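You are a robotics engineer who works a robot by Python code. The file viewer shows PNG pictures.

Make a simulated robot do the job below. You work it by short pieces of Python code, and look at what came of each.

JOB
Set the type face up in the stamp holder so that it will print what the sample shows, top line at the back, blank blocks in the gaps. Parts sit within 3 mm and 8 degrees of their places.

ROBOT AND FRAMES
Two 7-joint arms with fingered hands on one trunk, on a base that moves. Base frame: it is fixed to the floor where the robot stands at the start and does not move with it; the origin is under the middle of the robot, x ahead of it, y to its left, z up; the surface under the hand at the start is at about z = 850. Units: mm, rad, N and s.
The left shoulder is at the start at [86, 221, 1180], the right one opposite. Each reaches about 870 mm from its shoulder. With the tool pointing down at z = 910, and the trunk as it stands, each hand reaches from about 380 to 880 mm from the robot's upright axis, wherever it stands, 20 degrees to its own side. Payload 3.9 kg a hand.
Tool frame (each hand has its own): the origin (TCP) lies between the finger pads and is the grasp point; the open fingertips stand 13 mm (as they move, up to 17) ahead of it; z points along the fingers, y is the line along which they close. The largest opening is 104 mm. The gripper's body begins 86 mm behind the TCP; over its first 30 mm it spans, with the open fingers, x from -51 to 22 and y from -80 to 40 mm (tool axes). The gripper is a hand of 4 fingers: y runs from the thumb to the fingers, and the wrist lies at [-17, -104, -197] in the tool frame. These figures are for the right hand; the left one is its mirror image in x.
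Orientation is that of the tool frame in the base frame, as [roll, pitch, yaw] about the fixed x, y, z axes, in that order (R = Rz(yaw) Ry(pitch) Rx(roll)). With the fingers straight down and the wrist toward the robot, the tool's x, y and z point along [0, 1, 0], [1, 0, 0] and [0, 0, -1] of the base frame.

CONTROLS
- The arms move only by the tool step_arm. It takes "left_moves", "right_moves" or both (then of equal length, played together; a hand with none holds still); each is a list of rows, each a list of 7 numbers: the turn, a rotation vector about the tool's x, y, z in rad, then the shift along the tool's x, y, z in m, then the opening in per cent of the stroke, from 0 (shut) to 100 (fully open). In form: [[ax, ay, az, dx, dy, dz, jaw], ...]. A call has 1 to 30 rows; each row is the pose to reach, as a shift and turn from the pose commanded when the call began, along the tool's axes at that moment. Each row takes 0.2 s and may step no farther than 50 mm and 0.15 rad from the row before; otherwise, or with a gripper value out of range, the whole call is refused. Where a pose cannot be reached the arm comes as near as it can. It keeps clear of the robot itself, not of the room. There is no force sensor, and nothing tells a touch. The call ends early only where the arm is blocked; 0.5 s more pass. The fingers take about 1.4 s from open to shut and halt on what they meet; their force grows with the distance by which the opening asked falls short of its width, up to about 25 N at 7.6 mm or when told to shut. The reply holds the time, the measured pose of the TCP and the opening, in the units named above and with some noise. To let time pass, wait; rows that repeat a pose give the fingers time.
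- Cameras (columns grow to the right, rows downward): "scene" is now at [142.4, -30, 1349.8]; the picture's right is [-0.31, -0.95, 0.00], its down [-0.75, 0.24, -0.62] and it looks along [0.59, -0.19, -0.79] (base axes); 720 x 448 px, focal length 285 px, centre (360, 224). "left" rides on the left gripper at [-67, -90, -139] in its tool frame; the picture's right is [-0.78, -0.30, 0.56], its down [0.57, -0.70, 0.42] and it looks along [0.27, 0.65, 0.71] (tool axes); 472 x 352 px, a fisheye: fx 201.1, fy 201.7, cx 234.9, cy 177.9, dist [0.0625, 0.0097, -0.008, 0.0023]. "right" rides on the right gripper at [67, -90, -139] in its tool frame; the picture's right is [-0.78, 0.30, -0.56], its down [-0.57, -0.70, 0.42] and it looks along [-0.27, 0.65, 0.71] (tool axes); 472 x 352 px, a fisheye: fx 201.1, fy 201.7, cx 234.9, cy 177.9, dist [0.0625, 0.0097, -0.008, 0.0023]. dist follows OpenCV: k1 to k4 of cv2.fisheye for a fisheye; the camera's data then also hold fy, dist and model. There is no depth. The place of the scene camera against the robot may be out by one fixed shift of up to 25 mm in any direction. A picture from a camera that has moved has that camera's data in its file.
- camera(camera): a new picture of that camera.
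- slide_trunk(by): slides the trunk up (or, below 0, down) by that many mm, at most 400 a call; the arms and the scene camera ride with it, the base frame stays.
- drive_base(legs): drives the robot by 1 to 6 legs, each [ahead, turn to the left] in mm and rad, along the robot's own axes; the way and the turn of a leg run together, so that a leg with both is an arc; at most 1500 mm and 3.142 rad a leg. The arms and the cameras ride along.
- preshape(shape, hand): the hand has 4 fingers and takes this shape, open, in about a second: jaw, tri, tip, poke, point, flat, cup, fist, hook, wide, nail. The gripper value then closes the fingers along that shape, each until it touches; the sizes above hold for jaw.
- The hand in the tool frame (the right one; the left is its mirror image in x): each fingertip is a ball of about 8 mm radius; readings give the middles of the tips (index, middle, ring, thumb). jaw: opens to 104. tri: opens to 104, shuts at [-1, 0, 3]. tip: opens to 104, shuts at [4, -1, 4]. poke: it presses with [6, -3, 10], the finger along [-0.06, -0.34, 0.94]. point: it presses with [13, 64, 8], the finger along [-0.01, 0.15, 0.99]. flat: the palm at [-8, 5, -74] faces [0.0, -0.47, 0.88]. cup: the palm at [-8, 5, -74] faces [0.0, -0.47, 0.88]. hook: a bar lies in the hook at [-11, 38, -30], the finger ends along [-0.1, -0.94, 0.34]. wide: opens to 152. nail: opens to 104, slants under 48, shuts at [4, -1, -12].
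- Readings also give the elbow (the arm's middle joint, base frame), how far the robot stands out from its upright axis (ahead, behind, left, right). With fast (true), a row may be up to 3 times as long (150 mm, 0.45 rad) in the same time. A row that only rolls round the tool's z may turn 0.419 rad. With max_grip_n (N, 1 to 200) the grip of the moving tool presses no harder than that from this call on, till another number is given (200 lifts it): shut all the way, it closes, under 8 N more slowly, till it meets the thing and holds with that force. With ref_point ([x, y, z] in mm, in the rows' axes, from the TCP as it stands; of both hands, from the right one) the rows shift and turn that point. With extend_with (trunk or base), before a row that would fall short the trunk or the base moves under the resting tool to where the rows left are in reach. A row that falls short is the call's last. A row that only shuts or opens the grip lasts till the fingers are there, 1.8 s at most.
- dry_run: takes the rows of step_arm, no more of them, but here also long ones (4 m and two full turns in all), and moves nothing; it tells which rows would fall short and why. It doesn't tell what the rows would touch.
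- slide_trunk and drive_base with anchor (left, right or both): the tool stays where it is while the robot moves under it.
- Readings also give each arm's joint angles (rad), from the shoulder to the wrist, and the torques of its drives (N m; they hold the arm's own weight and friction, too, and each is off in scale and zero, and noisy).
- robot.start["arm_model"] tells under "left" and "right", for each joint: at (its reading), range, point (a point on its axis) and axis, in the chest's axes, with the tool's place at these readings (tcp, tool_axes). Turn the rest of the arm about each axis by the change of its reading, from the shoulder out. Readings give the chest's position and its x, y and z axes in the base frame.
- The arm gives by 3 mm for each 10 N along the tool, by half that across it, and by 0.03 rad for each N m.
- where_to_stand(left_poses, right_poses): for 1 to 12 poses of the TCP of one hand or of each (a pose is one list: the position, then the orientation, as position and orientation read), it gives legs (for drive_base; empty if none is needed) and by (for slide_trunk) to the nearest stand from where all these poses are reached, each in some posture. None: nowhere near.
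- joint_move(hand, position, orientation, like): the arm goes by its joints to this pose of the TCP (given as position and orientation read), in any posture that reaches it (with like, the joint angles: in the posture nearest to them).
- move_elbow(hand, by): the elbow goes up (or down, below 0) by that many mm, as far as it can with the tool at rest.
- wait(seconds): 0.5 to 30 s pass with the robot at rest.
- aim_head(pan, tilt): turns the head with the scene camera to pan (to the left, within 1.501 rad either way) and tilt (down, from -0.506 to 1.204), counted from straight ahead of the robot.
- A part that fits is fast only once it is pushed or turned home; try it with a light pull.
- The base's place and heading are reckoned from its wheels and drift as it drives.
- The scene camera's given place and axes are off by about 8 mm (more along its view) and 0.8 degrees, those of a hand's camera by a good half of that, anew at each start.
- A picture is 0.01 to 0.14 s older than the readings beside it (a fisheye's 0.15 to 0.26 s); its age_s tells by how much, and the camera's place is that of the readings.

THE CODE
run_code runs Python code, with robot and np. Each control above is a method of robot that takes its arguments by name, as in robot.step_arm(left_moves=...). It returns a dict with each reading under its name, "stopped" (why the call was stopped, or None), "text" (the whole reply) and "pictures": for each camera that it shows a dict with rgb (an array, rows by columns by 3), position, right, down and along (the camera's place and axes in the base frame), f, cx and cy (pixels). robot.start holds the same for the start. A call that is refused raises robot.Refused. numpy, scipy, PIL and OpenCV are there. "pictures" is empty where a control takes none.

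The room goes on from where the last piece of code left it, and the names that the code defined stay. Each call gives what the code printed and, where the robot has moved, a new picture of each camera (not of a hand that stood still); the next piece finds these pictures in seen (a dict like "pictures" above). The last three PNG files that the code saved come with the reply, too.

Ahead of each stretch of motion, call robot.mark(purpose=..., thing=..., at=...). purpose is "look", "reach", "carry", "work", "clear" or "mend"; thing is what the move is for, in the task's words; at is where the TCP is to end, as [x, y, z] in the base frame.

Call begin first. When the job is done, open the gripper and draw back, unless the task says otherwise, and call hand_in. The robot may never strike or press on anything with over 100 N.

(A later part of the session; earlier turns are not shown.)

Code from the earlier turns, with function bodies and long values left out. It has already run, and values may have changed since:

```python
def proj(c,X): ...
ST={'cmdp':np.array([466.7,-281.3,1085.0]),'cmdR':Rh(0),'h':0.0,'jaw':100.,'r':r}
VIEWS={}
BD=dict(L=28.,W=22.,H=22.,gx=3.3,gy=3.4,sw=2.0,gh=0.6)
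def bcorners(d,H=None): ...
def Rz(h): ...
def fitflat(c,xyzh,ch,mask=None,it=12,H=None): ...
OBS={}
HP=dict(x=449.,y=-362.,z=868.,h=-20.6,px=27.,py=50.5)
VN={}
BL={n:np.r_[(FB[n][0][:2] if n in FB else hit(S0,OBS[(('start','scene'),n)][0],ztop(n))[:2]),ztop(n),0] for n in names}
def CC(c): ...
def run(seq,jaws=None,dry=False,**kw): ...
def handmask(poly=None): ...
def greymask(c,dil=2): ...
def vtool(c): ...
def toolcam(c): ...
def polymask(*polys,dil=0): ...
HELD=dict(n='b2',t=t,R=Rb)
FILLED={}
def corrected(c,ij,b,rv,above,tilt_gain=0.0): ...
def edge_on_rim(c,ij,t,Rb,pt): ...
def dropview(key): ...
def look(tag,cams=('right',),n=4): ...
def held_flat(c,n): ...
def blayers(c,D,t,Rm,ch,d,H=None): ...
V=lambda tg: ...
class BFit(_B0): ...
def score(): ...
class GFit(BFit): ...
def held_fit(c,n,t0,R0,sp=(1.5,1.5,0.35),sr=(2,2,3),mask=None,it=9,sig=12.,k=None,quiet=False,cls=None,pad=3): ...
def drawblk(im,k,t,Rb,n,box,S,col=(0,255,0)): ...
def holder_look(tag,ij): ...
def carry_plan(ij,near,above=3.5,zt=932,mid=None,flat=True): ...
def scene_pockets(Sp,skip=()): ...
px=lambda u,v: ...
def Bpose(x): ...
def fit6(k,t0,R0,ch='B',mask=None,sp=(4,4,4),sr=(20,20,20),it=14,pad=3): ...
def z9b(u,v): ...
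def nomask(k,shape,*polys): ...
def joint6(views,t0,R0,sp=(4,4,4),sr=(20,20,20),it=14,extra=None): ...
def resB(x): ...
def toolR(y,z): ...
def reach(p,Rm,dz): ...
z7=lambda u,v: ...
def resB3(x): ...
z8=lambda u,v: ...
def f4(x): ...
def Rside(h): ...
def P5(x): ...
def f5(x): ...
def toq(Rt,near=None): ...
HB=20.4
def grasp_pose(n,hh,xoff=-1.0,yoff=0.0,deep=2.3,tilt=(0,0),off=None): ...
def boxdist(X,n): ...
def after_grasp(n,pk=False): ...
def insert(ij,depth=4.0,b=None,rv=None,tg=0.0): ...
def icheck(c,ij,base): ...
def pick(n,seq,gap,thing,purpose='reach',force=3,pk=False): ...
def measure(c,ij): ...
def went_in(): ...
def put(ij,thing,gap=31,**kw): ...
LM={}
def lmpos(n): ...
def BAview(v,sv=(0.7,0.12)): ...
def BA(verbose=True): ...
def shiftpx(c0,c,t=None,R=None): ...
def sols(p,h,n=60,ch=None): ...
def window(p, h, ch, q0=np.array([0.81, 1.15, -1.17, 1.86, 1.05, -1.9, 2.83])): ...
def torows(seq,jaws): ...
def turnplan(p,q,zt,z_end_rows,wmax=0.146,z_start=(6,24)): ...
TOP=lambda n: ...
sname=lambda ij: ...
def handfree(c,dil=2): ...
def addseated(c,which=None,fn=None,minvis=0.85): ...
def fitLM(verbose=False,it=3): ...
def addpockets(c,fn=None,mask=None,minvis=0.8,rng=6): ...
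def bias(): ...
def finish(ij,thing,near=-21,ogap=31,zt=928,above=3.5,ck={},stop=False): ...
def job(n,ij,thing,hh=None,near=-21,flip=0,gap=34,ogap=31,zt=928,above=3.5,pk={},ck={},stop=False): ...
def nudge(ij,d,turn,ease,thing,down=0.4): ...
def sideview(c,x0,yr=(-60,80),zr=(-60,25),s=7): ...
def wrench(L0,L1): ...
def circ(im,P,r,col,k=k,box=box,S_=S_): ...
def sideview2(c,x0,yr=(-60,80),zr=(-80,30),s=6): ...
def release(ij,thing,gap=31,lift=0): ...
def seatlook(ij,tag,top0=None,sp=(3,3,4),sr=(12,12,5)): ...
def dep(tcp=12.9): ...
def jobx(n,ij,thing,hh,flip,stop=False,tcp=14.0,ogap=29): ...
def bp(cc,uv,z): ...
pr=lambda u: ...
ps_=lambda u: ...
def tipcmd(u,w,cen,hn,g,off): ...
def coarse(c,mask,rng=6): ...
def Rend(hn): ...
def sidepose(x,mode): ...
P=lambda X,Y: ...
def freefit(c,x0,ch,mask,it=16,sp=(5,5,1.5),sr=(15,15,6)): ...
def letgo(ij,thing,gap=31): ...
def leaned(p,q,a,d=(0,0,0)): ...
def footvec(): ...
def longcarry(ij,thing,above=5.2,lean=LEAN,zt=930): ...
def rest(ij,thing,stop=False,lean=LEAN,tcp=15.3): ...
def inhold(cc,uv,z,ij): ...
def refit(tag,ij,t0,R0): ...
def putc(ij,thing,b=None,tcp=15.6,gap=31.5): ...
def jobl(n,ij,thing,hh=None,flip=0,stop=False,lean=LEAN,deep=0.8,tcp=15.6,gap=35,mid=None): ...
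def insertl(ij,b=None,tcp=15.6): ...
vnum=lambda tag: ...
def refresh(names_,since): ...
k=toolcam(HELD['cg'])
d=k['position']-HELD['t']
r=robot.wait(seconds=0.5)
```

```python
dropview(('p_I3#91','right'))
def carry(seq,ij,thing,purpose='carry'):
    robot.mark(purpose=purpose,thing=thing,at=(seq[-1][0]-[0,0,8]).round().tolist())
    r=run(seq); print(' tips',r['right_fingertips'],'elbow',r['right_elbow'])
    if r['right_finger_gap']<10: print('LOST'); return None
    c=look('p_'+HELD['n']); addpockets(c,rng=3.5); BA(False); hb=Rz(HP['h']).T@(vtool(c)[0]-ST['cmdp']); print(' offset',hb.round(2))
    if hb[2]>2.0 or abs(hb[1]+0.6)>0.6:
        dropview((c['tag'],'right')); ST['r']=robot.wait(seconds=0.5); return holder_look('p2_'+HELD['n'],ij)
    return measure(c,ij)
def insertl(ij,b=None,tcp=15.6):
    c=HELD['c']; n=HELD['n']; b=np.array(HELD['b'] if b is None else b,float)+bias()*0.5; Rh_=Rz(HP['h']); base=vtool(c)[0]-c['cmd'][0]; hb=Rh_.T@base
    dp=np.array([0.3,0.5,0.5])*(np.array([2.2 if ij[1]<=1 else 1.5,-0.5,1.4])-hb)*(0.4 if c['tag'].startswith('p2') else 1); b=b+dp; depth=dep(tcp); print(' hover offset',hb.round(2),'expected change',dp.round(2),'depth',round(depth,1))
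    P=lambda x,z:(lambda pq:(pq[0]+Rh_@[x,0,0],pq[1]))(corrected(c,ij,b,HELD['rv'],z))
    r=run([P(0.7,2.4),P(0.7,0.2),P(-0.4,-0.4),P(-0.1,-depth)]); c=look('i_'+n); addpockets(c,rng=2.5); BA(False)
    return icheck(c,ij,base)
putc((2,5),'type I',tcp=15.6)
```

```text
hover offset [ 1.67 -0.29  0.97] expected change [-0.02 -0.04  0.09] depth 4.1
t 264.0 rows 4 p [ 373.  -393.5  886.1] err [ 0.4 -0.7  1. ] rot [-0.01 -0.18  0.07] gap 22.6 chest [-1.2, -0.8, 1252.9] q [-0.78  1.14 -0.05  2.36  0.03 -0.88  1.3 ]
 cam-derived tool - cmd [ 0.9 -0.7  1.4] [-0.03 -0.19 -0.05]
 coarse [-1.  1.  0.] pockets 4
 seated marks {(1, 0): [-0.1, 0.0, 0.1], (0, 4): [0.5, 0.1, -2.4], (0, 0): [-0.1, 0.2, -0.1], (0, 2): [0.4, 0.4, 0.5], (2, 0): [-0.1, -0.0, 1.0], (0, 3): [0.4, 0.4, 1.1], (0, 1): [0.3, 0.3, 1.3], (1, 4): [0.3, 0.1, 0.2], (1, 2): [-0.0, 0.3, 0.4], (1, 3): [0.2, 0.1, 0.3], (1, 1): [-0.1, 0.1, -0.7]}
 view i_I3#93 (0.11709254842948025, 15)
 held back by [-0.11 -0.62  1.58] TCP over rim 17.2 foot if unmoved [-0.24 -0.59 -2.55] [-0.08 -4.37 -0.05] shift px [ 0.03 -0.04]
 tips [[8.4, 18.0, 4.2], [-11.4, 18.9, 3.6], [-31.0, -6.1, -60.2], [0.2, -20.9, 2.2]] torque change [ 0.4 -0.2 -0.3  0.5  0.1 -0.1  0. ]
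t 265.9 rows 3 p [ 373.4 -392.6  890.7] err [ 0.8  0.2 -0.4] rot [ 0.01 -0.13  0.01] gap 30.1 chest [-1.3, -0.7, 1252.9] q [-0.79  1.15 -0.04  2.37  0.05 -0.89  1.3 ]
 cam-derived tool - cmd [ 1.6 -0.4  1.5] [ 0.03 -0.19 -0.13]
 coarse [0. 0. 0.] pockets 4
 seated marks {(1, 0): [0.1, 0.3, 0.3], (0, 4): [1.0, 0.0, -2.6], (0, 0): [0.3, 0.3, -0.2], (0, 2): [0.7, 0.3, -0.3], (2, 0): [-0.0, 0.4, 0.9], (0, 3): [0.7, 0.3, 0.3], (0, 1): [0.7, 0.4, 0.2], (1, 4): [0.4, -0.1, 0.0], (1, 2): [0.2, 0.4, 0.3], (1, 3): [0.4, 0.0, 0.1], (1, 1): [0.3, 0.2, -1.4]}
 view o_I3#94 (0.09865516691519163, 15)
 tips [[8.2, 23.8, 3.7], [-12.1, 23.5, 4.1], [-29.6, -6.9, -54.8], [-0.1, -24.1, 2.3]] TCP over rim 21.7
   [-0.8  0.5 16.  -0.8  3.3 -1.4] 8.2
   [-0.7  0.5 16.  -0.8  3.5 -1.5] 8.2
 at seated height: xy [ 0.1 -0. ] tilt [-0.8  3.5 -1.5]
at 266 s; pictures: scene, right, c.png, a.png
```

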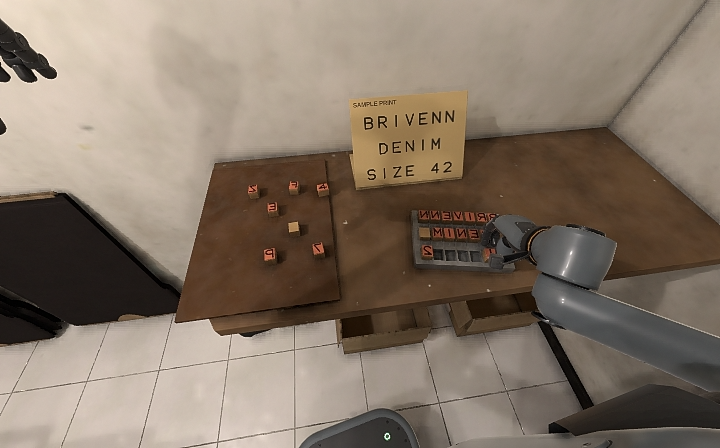

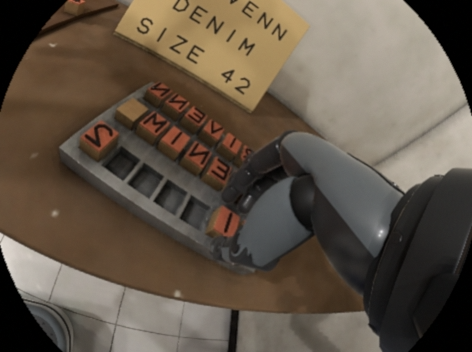

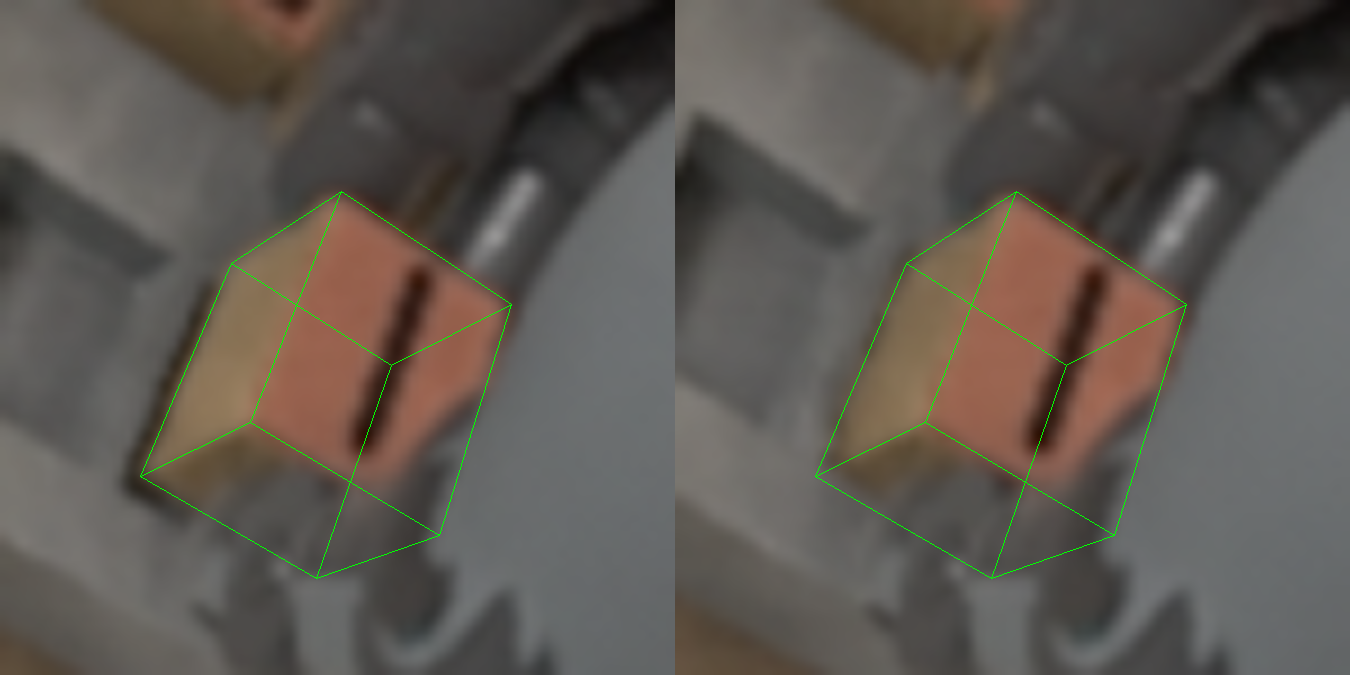

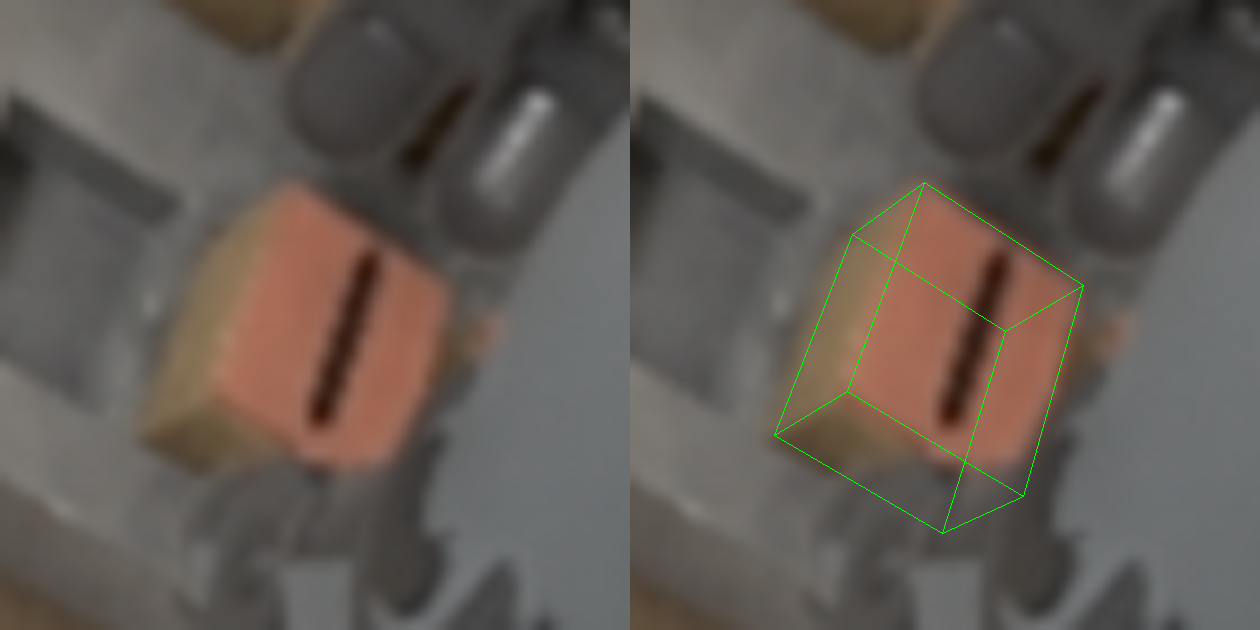

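```python
for n in ('Z','E2','b3','4'):
    out=[]
    for key in [k for k in VIEWS if k[1]=='right' and k[0].startswith(('g_E1#50','g_N2','g_N1','g_2','g_M','g_I1','g_R','g_N3','g_S','g_V','g_E1#53'))]:
        c_=VIEWS[key]; cc=CC(c_); uv=proj(cc,BL[n][:3]); dist=np.linalg.norm(BL[n][:3]-cc['position'])
        if not(16<uv[0]<456 and 16<uv[1]<338) or dist>260: continue
        mask=~(greymask(c_)|handmask())&(c_['rgb'].sum(-1)>25); T_,_=bcorners(BD)
        if mask[polymask(proj(cc,T_@Rz(BL[n][3]).T+BL[n][:3]))].mean()<0.85: continue
        x,e,F=fitflat(cc,BL[n],n[0],mask=mask,it=10,H=HB if n[0]=='b' else None); print(n,key[0],round(dist),(x-BL[n]).round(1)[[0,1,3]],round(e,1)); out.append(np.r_[x-BL[n],dist])
```

```text
Z g_2#38 256 [ 1.2 -0.4  1.2] 10.9
Z g_E1#50 165 [ 1.5 -0.2  2.1] 8.8
Z g_N2#77 204 [ 1.9 -0.1  1.7] 8.6
E2 g_R#20 152 [-0.1 -0.1  0.4] 13.2
E2 g_N1#28 201 [-0.1  0.1  0.7] 9.5
E2 g_2#38 244 [-0.2 -0.1 -0.2] 11.0
E2 g_E1#50 151 [ 0.1 -0.   0.4] 8.2
E2 g_E1#53 257 [ 0.  -0.2  0.5] 13.8
E2 g_N2#77 161 [ 0.1 -0.1  0.6] 9.4
E2 g_M#82 256 [0.4 0.3 0.9] 11.8
b3 g_R#20 132 [0.  0.2 0.1] 5.7
b3 g_I1#24 211 [-0.   0.2  0.2] 9.7
b3 g_E1#53 191 [0.  0.1 0.1] 8.9
b3 g_N2#77 159 [-0.1  0.1 -0.1] 7.4
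4 g_R#20 179 [ 0.1 -0.2 -0.6] 10.2
4 g_N3#46 185 [ 0.1  0.1 -0.4] 10.3
4 g_E1#50 241 [-0.2 -0.2 -0.4] 6.7
4 g_E1#53 244 [-0.2 -0.  -1.9] 10.2
at 266 s; pictures: none, as the robot has not moved
```

```python
BL['Z']=BL['Z']+[1.5,-0.2,0,2.0]
jobl('Z',(2,4),'type Z')
```

```text
[733.   73.6 878.3] [-7.2  0.   0. ] 20 card 89 every row is in reach
t 271.5 rows 21 p [733.9  73.1 879.1] err [ 0.9 -0.5  0.8] rot [-0.03  0.21 -0.02] gap 22.6 chest [0.7, 0.6, 1253.4] q [ 1.26 -0.14 -1.28  0.36  0.68 -0.9   1.18]
 cam-derived tool - cmd [ 2.1 -0.5  1.6] [ 0.03  0.04 -0.26]
 tips [[7.2, 18.0, 3.8], [-10.7, 18.8, 3.9], [-30.3, -7.8, -56.9], [0.6, -21.9, 2.5]]
 view g_Z#95 (0.10443313173359281, 3)
 marks 3 vis-cmd [ 1.7 -0.6  1.2]
Z moved [-0.1  0.3  0.   1.5] in tool [-0.51 -1.38 -3.18] dh 1.8 e 8.7
18 [ 383.1 -367.8  893.5] [-23.2  -4.5   0. ] 93 every row is in reach
t 275.6 rows 18 p [ 383.1 -365.9  895.2] err [-0.   1.9  1.7] rot [0.12 0.13 0.07] gap 22.8 chest [-0.3, 0.2, 1259.6] q [-0.16  1.88 -0.85  2.39 -0.12 -0.84  2.16]
 tips [[7.6, 16.4, 3.0], [-10.7, 18.8, 3.9], [-29.7, -6.3, -59.5], [0.6, -21.9, 2.5]] elbow [85.2, -505.0, 1322.9]
 cam-derived tool - cmd [ 1.7 -0.5  1.7] [0.13 0.05 0.04]
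 coarse [ 1.  -0.5  0. ] pockets 3
 seated marks {(1, 0): [0.2, 0.0, -0.4], (0, 0): [0.2, 0.0, -0.1], (0, 2): [0.4, 0.0, 0.0], (2, 0): [0.1, 0.2, 0.3], (0, 3): [0.4, 0.2, -0.1], (0, 1): [0.6, 0.1, 1.1], (1, 2): [0.2, 0.0, 0.3], (1, 3): [0.2, -0.1, -0.1], (1, 1): [0.1, -0.0, -0.9]}
 view p_Z#96 (0.06901773855343812, 12)
 offset [1.09 0.06 1.06]
 cam-derived tool - cmd [ 1.8 -0.5  1.7] [0.17 0.04 0.01]
 coarse [ 1.  -0.5  0. ] pockets 3
 seated marks {(1, 0): [0.2, 0.0, -0.4], (0, 0): [0.5, 0.1, -0.3], (0, 2): [0.6, -0.0, 0.6], (2, 0): [0.1, 0.2, 0.5], (0, 3): [0.5, 0.1, 0.3], (0, 1): [0.4, 0.1, 1.0], (1, 2): [0.2, -0.1, 0.3], (1, 3): [0.2, -0.2, 0.0], (1, 1): [0.2, -0.0, -0.9]}
 view p2_Z#97 (0.07233551552043224, 12)
 vis-cmd [ 0.92 -0.27  0.99] VN [-0.43  0.69 -0.02  0.1   0.05  0.04]
 held change [-0.42  0.22  0.04 -0.43 -0.07 -0.74] bottom [-0.44  0.38  0.03] e 6.9
  free   [-0.17  0.37  4.68] [-0.18 -4.79  0.74]
  notilt [-0.37  0.41  4.7 ] [-0.09 -4.37  0.69]
  differential [-0.29  0.25  4.67] [-0.55 -4.46  0.62]
  as gripped [-0.55  0.83  4.69] [-0.06 -4.37 -0.  ]
  => foot [-0.28  0.35  4.68] turn [-0.27 -4.54  0.68]
 hover offset [0.96 0.08 0.99] expected change [ 0.06 -0.12  0.08] depth 3.7
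t 277.1 rows 4 p [ 383.7 -368.4  886.4] err [ 0.6 -0.3  1.4] rot [ 0.23  0.08 -0.05] gap 23.1 chest [0.1, -0.5, 1259.0] q [-0.16  1.83 -0.85  2.37 -0.12 -0.86  2.14]
 cam-derived tool - cmd [ 0.9 -0.1  1.4] [ 0.16  0.1  -0.15]
 coarse [-1.   0.5  0. ] pockets 3
 seated marks {(1, 0): [-0.3, -0.4, 0.1], (0, 0): [-0.8, -0.3, -0.3], (0, 2): [-0.4, -0.0, 0.2], (2, 0): [-0.1, -0.2, 0.7], (0, 3): [-0.3, 0.3, 0.3], (0, 1): [-0.3, -0.1, 0.7], (1, 2): [-0.4, 0.1, 0.1], (1, 3): [-0.2, 0.0, 0.3], (1, 1): [-0.3, -0.3, -1.1]}
 view i_Z#98 (0.10277366695240132, 12)
 held back by [ 0.24 -0.01  1.8 ] TCP over rim 17.4 foot if unmoved [ 0.05 -0.14 -2.02] [-0.61 -4.61 -0.22] shift px [ 0.05 -0.09]
 tips [[7.6, 16.4, 3.0], [-11.0, 18.6, 4.0], [-29.7, -6.3, -59.5], [-0.8, -21.9, 3.9]] torque change [ 0.   0.   0.1  0.4 -0.1  0.1  0. ]
t 279.0 rows 3 p [ 383.5 -368.9  892.7] err [ 0.4 -0.8  1.7] rot [ 0.12  0.13 -0.16] gap 30.9 chest [0.0, -0.3, 1259.0] q [-0.16  1.86 -0.84  2.39 -0.11 -0.86  2.15]
 cam-derived tool - cmd [ 1.4 -0.2  1.6] [ 0.07  0.   -0.08]
 coarse [0.5 0.5 0. ] pockets 3
 seated marks {(1, 0): [0.2, 0.3, 0.3], (0, 0): [0.4, 0.5, 0.1], (0, 2): [0.9, 0.3, 0.2], (2, 0): [-0.0, 0.3, 0.8], (0, 3): [0.9, 0.2, 0.1], (0, 1): [1.0, 0.4, 1.0], (1, 2): [0.3, 0.2, 0.7], (1, 3): [0.5, -0.1, 0.5], (1, 1): [0.2, 0.2, -0.6]}
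 view o_Z#99 (0.0798083526681744, 12)
 tips [[8.6, 22.6, 3.9], [-10.5, 23.8, 3.3], [-29.8, -6.4, -55.8], [0.1, -25.9, 3.5]] TCP over rim 21.5
   [-0.5  0.4 15.   0.5 -0.1 -0.3] 10.4
   [-0.5  0.4 15.   0.5 -0.1 -0.3] 10.3
 at seated height: xy [-0.4  0.3] tilt [ 0.5 -0.1 -0.3]
at 279 s; pictures: scene, right, b.png, c.png, a.png
```

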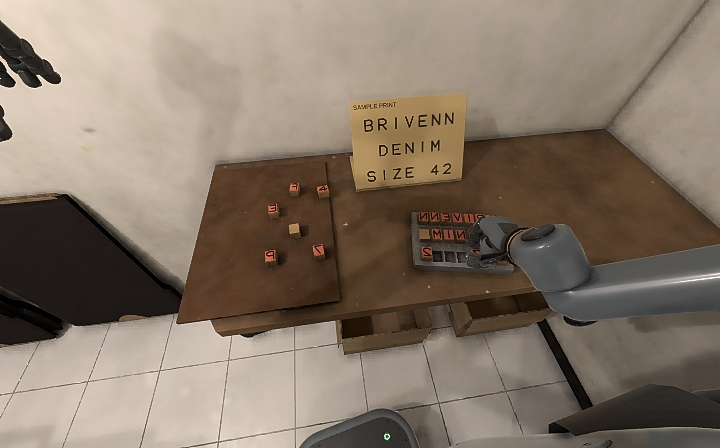

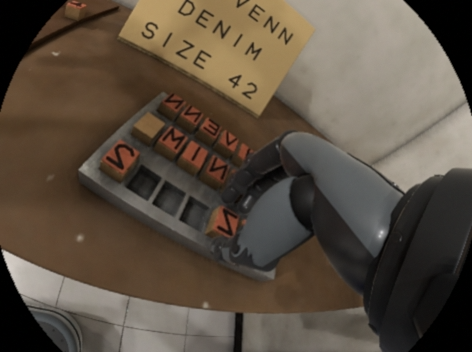

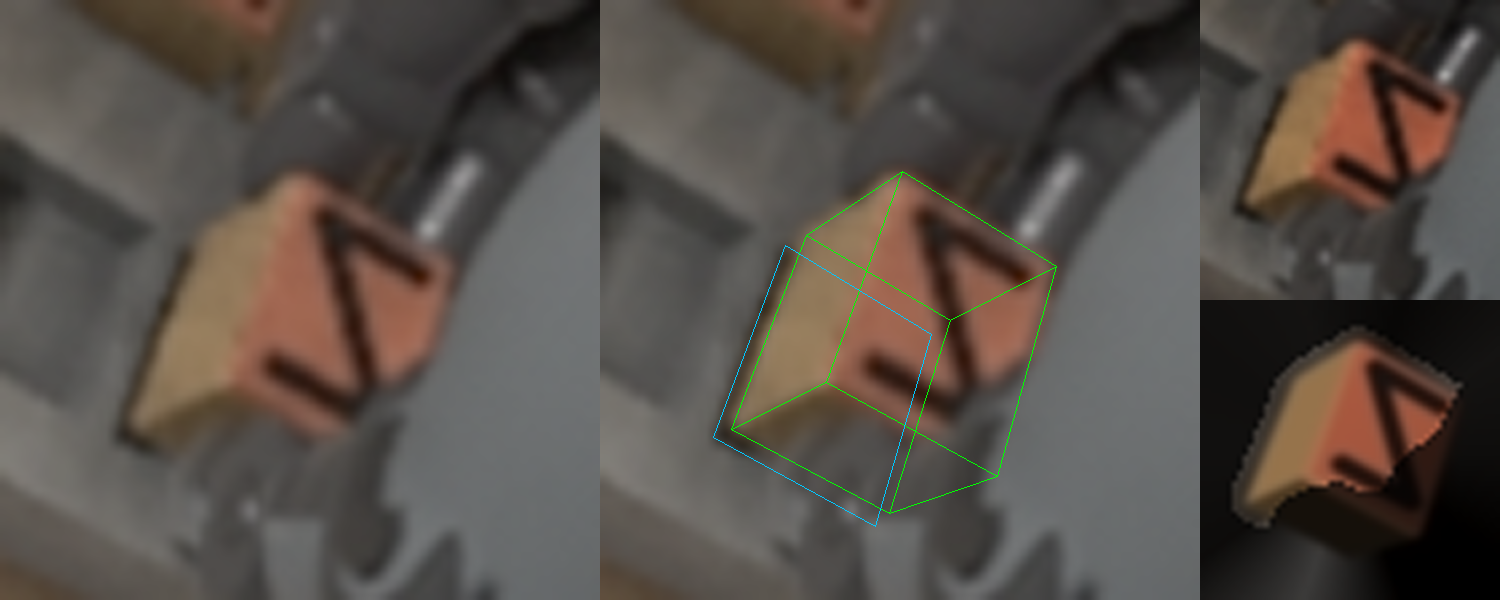

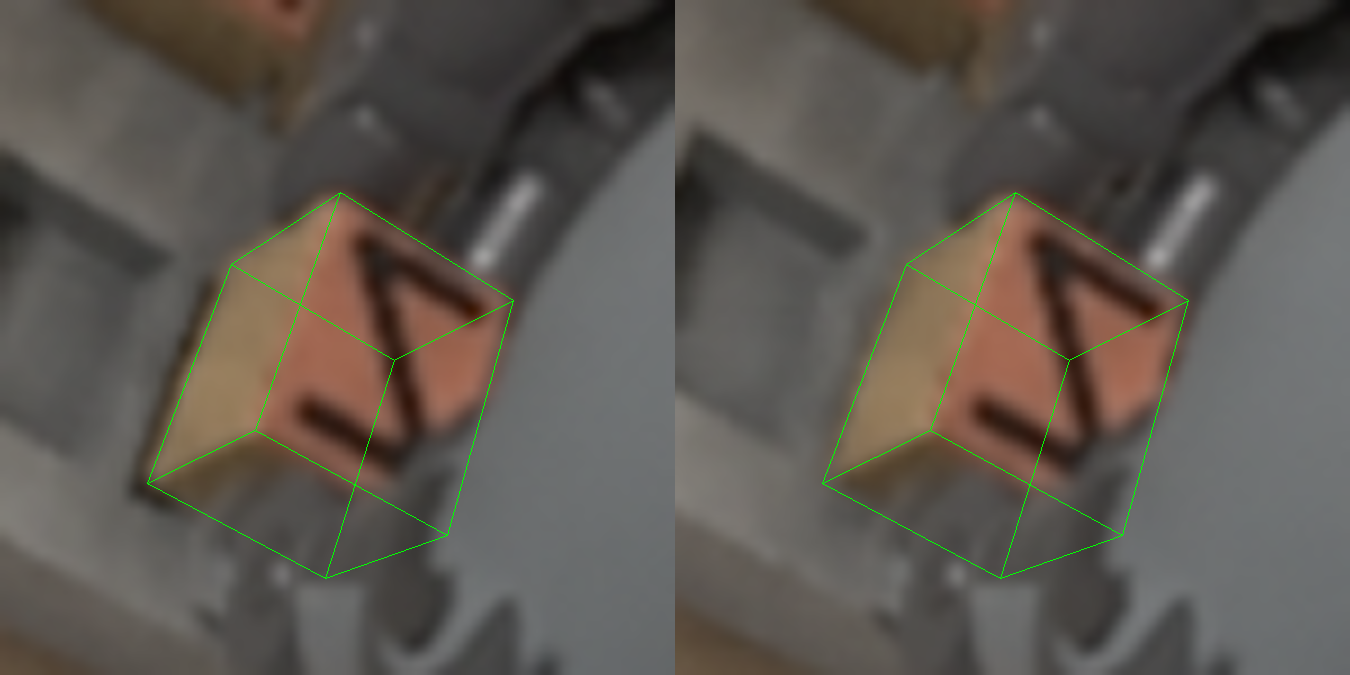

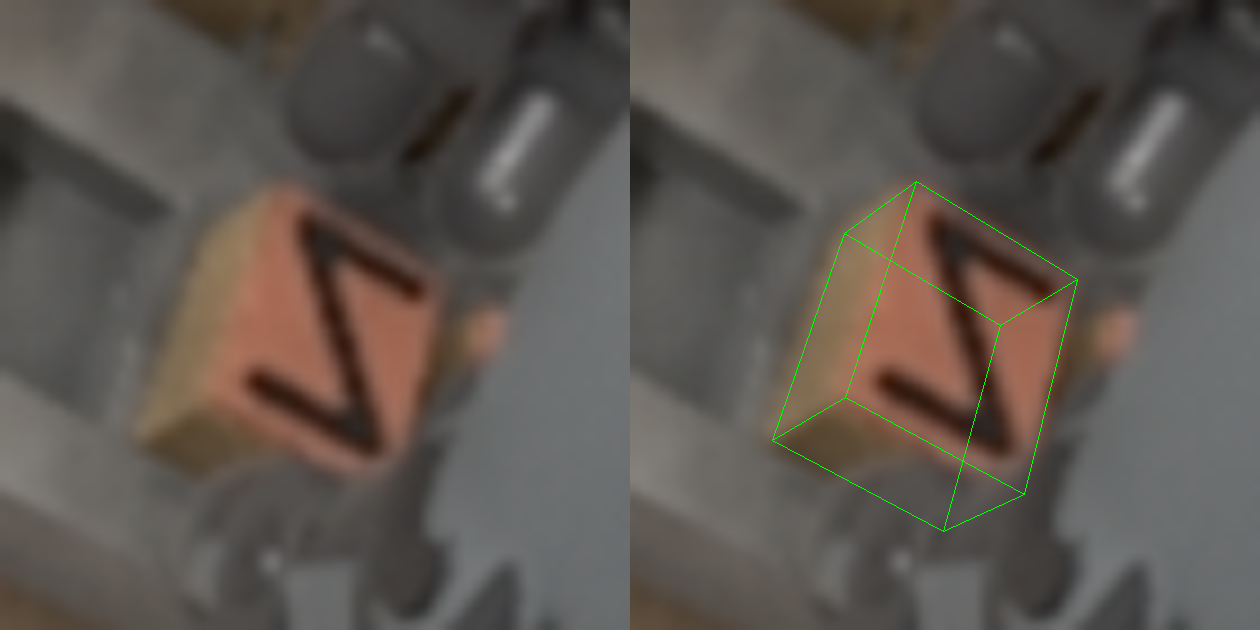

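```python
def carry(seq,ij,thing,purpose='carry'):
    robot.mark(purpose=purpose,thing=thing,at=(seq[-1][0]-[0,0,8]).round().tolist())
    r=run(seq); print(' tips',r['right_fingertips'],'elbow',r['right_elbow'])
    if r['right_finger_gap']<10: print('LOST'); return None
    c=look('p_'+HELD['n']); addpockets(c,rng=3.5); BA(False); hb=Rz(HP['h']).T@(vtool(c)[0]-ST['cmdp']); print(' offset',hb.round(2))
    if hb[2]>2.0 or abs(hb[1]+0.4)>0.8:
        dropview((c['tag'],'right')); ST['r']=robot.wait(seconds=0.5); return holder_look('p2_'+HELD['n'],ij)
    return measure(c,ij)
jobl('E2',(2,3),'type E')
```

```text
[655.6  34.1 878.3] [-6.2  0.   0. ] 18 card 113 every row is in reach
t 284.3 rows 19 p [656.3  33.8 878.3] err [ 0.7 -0.3 -0. ] rot [-0.11  0.05 -0.11] gap 21.8 chest [0.1, -0.2, 1259.3] q [ 0.95  0.3  -1.19  1.26  0.36 -1.23  1.36]
 cam-derived tool - cmd [ 1.  -1.4  1. ] [-0.04  0.15 -0.27]
 tips [[8.1, 17.5, 4.2], [-11.2, 19.3, 4.2], [-30.0, -7.0, -57.9], [0.2, -21.3, 3.4]]
 view g_E2#100 (0.04485431312645247, 1)
 marks 1 vis-cmd [ 1.7 -1.4  1.1]
E2 moved [ 0.4 -0.6  0.   1.6] in tool [-0.63 -0.9  -3.26] dh 1.8 e 9.3
16 [ 392.6 -342.3  893.4] [-23.2  -4.5   0. ] 116 every row is in reach
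t 288.0 rows 16 p [ 392.9 -342.   894.3] err [0.3 0.3 0.9] rot [-0.29  0.19  0.08] gap 22.0 chest [0.0, 0.0, 1258.9] q [-0.17  1.74 -0.78  2.42 -0.04 -0.96  2.  ]
 tips [[8.1, 17.5, 4.2], [-11.2, 19.3, 4.2], [-30.3, -6.3, -59.2], [0.2, -21.3, 3.4]] elbow [73.9, -507.7, 1283.3]
 cam-derived tool - cmd [ 1.3 -1.6  2.3] [-0.21  0.29  0.07]
 coarse [ 1. -1.  0.] pockets 2
 seated marks {(1, 0): [-0.2, 0.0, 0.5], (0, 0): [-0.3, 0.1, -0.0], (0, 2): [0.1, 0.1, 1.0], (2, 0): [0.0, -0.1, 0.3], (0, 1): [-0.1, 0.0, 0.4], (1, 2): [-0.0, -0.1, 1.1], (1, 1): [-0.2, -0.3, -0.5]}
 view p_E2#101 (0.11005212271946102, 9)
 offset [ 0.95 -0.62  1.55]
 held change [-0.37 -0.1   0.04  0.02 -0.13  0.38] bottom [-0.42 -0.11  0.04] e 6.7
  free   [-0.68 -0.39  5.2 ] [-0.45 -4.32 -0.31]
  notilt [-0.69 -0.35  5.22] [-0.33 -4.34 -0.28]
  differential [-0.88 -0.23  5.33] [-0.09 -4.07 -0.21]
  as gripped [-0.57  0.03  5.25] [-0.34 -4.33  0.07]
  => foot [-0.75 -0.32  5.25] turn [-0.29 -4.24 -0.27]
 hover offset [ 0.95 -0.62  1.55] expected change [ 0.16  0.06 -0.07] depth 3.6
t 289.1 rows 4 p [ 394.5 -343.1  886.7] err [ 1.5 -0.7  2.1] rot [-0.35  0.21 -0.19] gap 22.0 chest [0.1, -0.4, 1258.9] q [-0.17  1.7  -0.79  2.39 -0.06 -0.97  1.98]
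 cam-derived tool - cmd [ 1.1 -0.8  2.1] [-0.29  0.15 -0.31]
 coarse [0. 0. 0.] pockets 2
 seated marks {(1, 0): [0.0, -0.1, 0.6], (0, 0): [0.5, -0.2, 0.3], (0, 2): [0.5, -0.2, 0.4], (2, 0): [-0.0, -0.2, 0.5], (0, 1): [0.4, -0.2, 0.9], (1, 2): [0.2, -0.4, 0.0], (1, 1): [0.2, -0.4, -1.2]}
 view i_E2#102 (0.11409018250694397, 9)
 held back by [0.73 0.19 0.37] TCP over rim 16.1 foot if unmoved [ 0.34  0.04 -3.11] [-0.17 -4.26 -0.28] shift px [0.06 0.04]
 tips [[8.1, 17.5, 4.2], [-11.2, 19.3, 4.2], [-30.3, -6.3, -59.2], [0.2, -21.3, 3.4]] torque change [-1.   1.   0.1  0.7 -0.1  0.1  0.1]
t 291.1 rows 3 p [ 393.6 -341.3  890.3] err [ 0.6  1.1 -0.3] rot [-0.12  0.3  -0.13] gap 31.2 chest [0.1, -0.3, 1258.9] q [-0.17  1.72 -0.78  2.4  -0.05 -0.97  1.99]
 cam-derived tool - cmd [ 1.1 -1.4  2.8] [-0.16  0.15 -0.17]
 coarse [ 1.  -1.5  0. ] pockets 2
 seated marks {(1, 0): [0.4, 0.3, 0.2], (0, 0): [0.8, 0.3, 0.8], (0, 2): [1.1, -0.1, 0.5], (2, 0): [0.1, 0.0, 0.3], (0, 1): [1.3, 0.0, 0.7], (1, 2): [0.6, -0.3, 0.5], (1, 1): [0.5, -0.3, -0.8]}
 view o_E2#103 (0.11385402171519877, 9)
 tips [[8.1, 24.2, 3.5], [-10.7, 24.2, 3.4], [-29.4, -6.8, -55.5], [-0.4, -25.4, 2.3]] TCP over rim 21.4
   [-1.1 -0.2 16.4 -0.8  0.8 -0.9] 8.9
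   [-1.1 -0.2 16.4 -0.9  0.8 -0.9] 8.9
 at seated height: xy [-0.  -0.9] tilt [-0.9  0.8 -0.9]
at 291 s; pictures: scene, right, b.png, c.png, a.png
```

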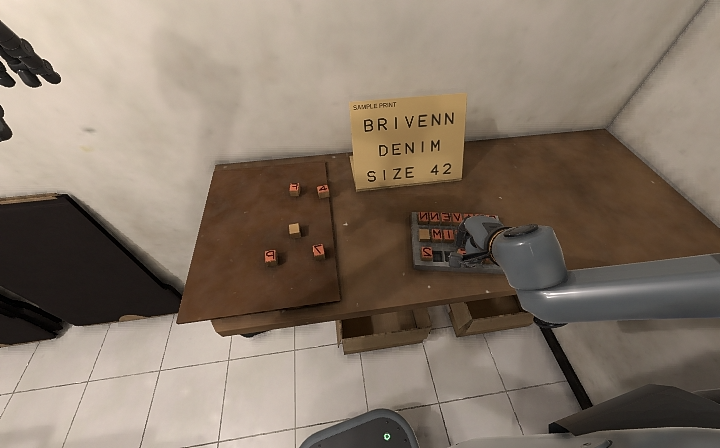

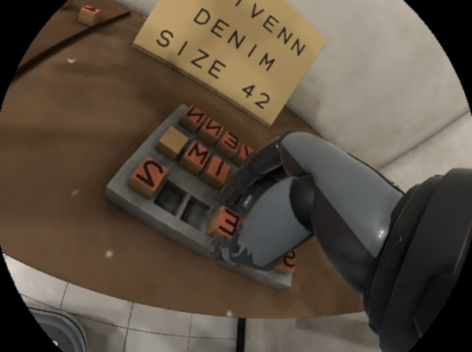

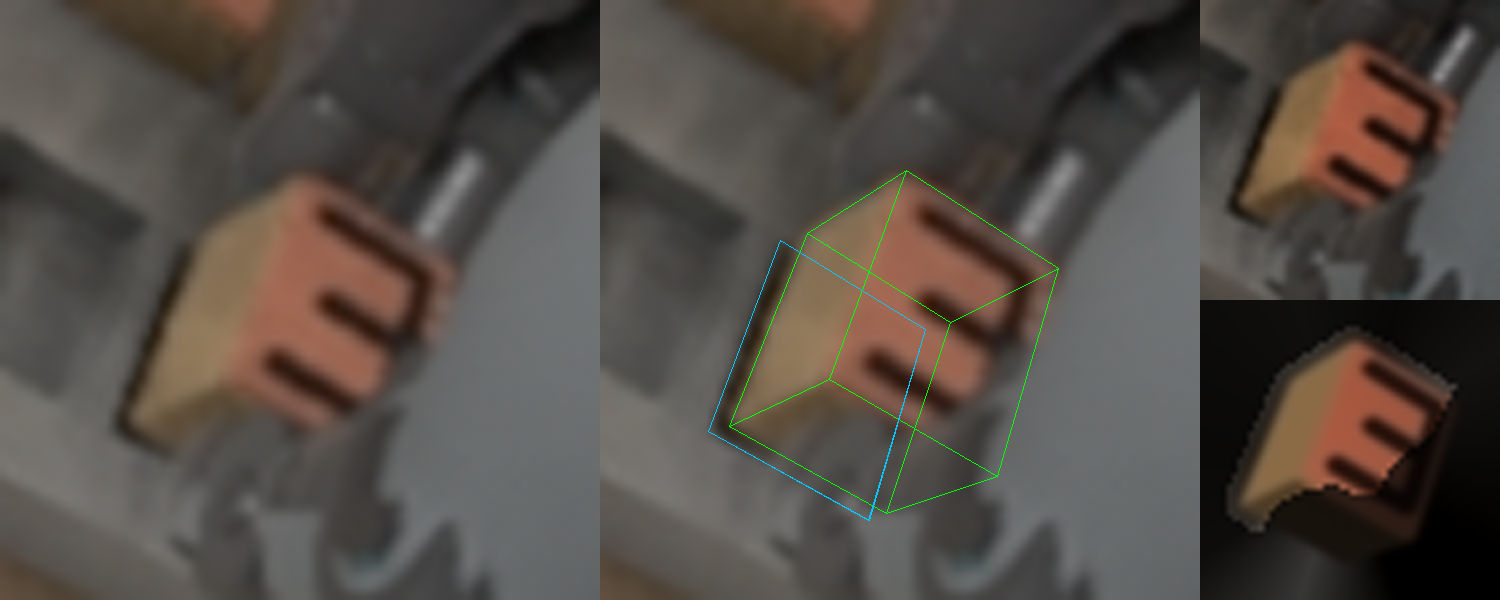

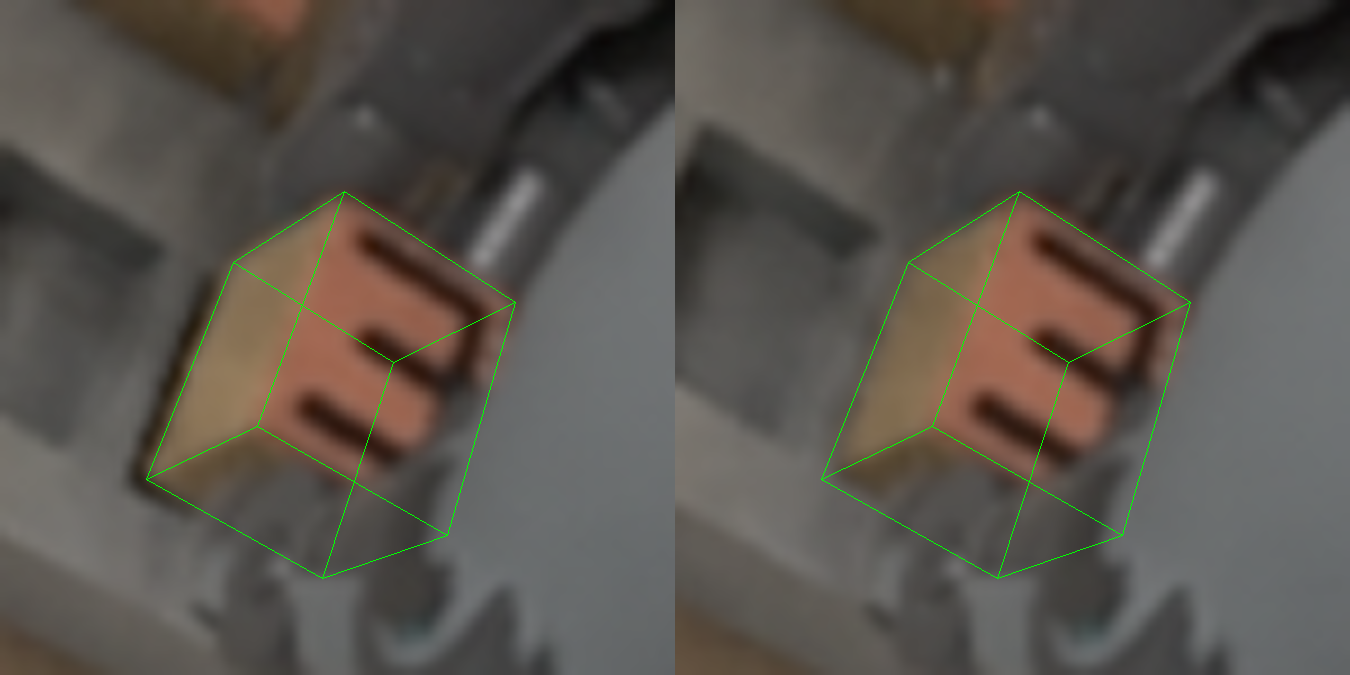

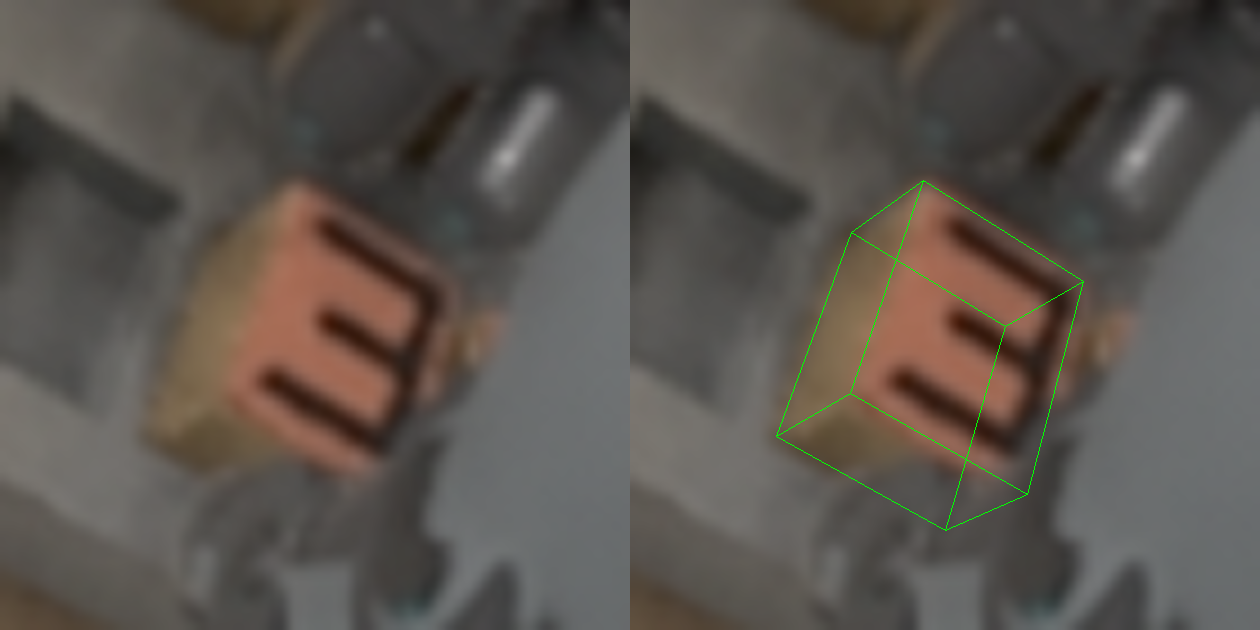

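```python
jobl('b3',(2,2),'blank block',stop=True)
```

```text
[579.8  -4.9 878.4] [-5.5  0.   0. ] 16 card 142 every row is in reach
t 295.8 rows 17 p [580.6  -4.  879.7] err [0.8 0.9 1.3] rot [ 0.16 -0.11 -0.17] gap 20.3 chest [0.3, 1.1, 1260.0] q [ 0.78  0.51 -1.18  1.68  0.26 -1.36  1.43]
 cam-derived tool - cmd [1.1 0.4 1.6] [-0.01 -0.09 -0.3 ]
 tips [[8.3, 18.4, 3.8], [-11.0, 19.4, 3.7], [-30.6, -7.3, -57.8], [0.2, -21.5, 2.4]]
 view g_b3#104 (0.12708691988062912, 2)
 marks 2 vis-cmd [ 1.8 -0.5  1.4]
b3 moved [-0.6  0.4  0.   1.4] in tool [-0.53 -2.01 -0.99] dh 1.6 e 7.5
13 [ 403.4 -317.7  893.7] [-23.   -4.5   0. ] 143 every row is in reach
t 298.9 rows 13 p [ 403.2 -317.1  894.9] err [-0.2  0.6  1.2] rot [-0.06  0.15 -0.02] gap 20.5 chest [0.5, -0.7, 1262.8] q [-0.1   1.58 -0.8   2.41 -0.02 -1.07  1.87]
 tips [[7.4, 17.6, 4.1], [-10.7, 17.7, 4.1], [-29.6, -6.3, -58.7], [0.2, -21.5, 2.4]] elbow [79.2, -512.4, 1243.2]
 cam-derived tool - cmd [ 2.2 -1.   1.2] [-0.03  0.1  -0.17]
 coarse [0. 0. 0.] pockets 1
 seated marks {(1, 0): [-0.0, -0.7, 0.5], (0, 0): [0.1, -0.8, -0.0], (2, 0): [0.0, -0.6, 0.4], (0, 1): [0.4, -0.9, 0.9], (1, 1): [-0.2, -0.9, -0.6], (2, 6): [-0.3, -1.6, -2.9]}
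 view p_b3#105 (0.23912392861646783, 7)
 offset [ 1.79 -0.45  0.28]
 held change [-0.09  0.01 -0.01 -0.43 -1.38  1.42] bottom [-0.58  0.16 -0.02] e 5.5
  free   [ 0.37 -0.33  4.01] [-1.47 -4.6  -1.56]
  notilt [ 0.28 -0.16  4.  ] [-0.09 -4.21 -1.21]
  differential [ 0.4  -0.14  3.96] [ 0.37 -4.46 -1.37]
  as gripped [0.23 0.26 3.98] [-0.13 -4.2  -0.09]
  => foot [ 0.35 -0.21  3.99] turn [-0.4  -4.42 -1.38]
CHECK HOVER
at 299 s; pictures: scene, right, g.png, b.png
```

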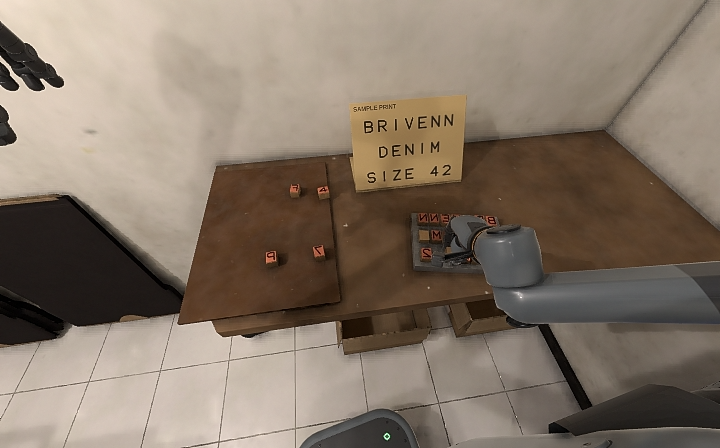

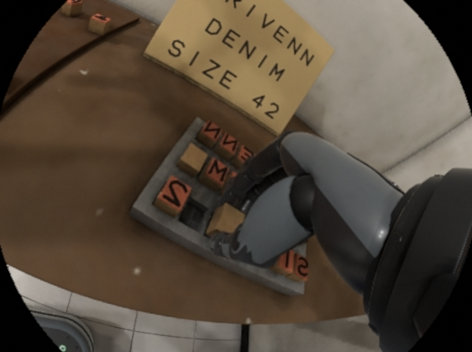

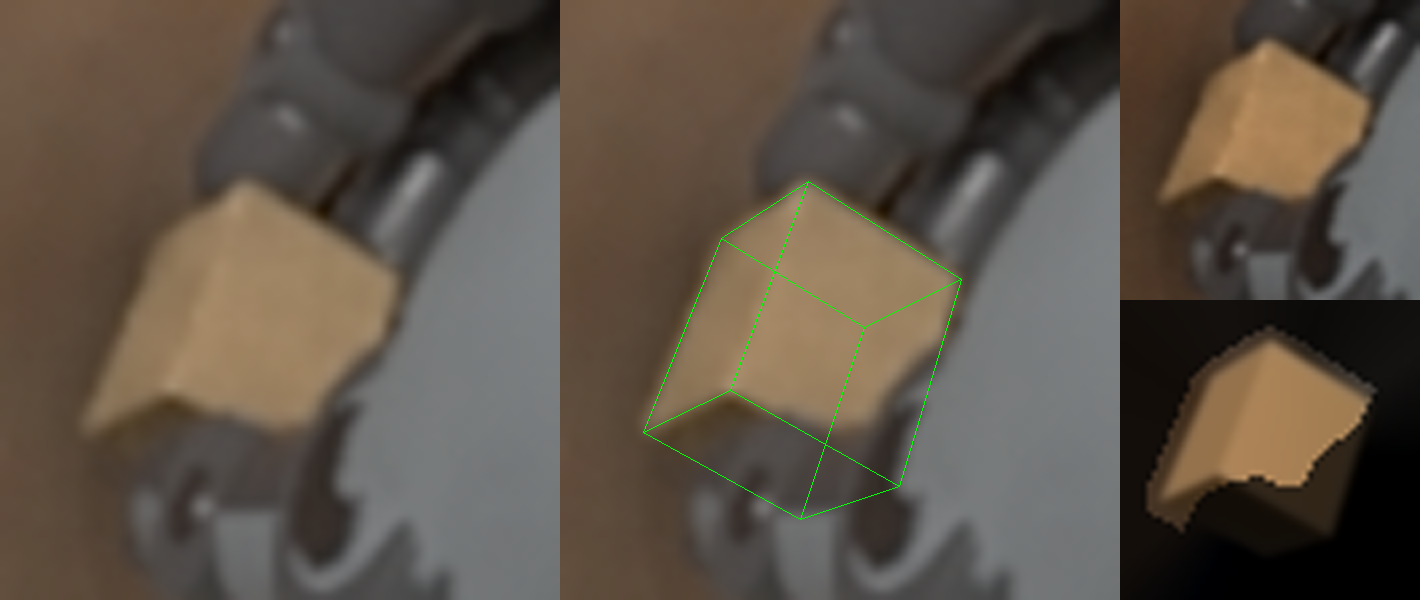

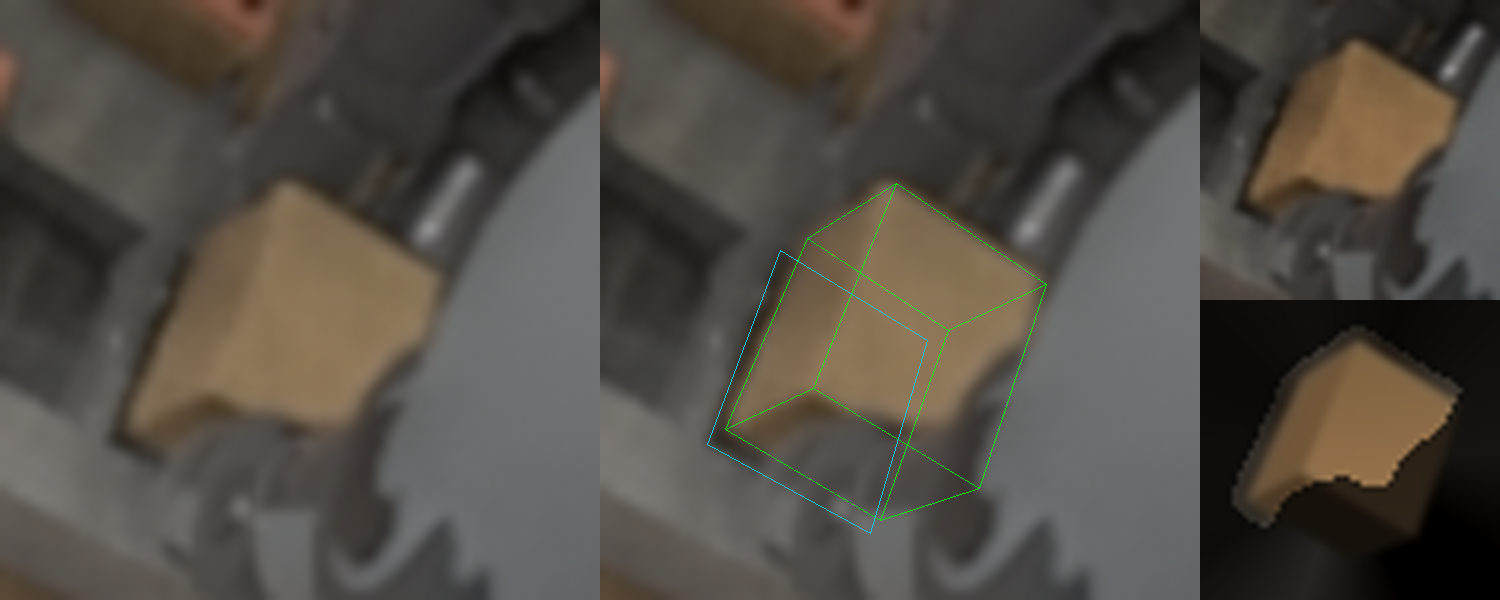

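```python
c=HELD['c']; key=(c['tag'],'right')
for k in [k for k in OBS if k[1]=='s26']: del OBS[k]
LM.pop('s26',None)
_addseated=addseated
def addseated(c,which=None,fn=None,minvis=0.85):
    if which is None and abs(ST['h']-HP['h'])<30: which=[ij for ij in FILLED if ij[1]<=3 and sname(ij) in LM]
    return _addseated(c,which,fn,minvis)
print(BAview(key),VN[key].round(2),(Rz(HP['h']).T@(vtool(c)[0]-ST['cmdp'])).round(2))
cc=CC(c)
for k in OBS:
    if k[0]==key: print(k[1],(proj(cc,lmpos(k[1]))-OBS[k][0]).round(2))
measure(c,(2,2));
```

```text
(0.22510670318201734, 6) [-0.14  0.82 -0.26  0.06  0.06  0.1 ] [ 1.44 -0.41  0.71]
(2, 1) [0.51 0.46]
s10 [-0.02 -0.09]
s00 [-0.02 -0.01]
s20 [-0.05  0.01]
s01 [-0.17  0.09]
s11 [-0.15 -0.26]
 held change [-0.09  0.01 -0.01 -0.43 -1.38  1.42] bottom [-0.58  0.16 -0.02] e 5.5
  free   [ 0.01 -0.3   4.44] [-1.52 -4.56 -1.57]
  notilt [-0.08 -0.13  4.44] [-0.14 -4.17 -1.22]
  differential [ 0.03 -0.11  4.4 ] [ 0.32 -4.43 -1.38]
  as gripped [-0.13  0.29  4.41] [-0.18 -4.17 -0.11]
  => foot [-0.01 -0.18  4.42] turn [-0.44 -4.39 -1.39]
at 299 s; pictures: b.png
```

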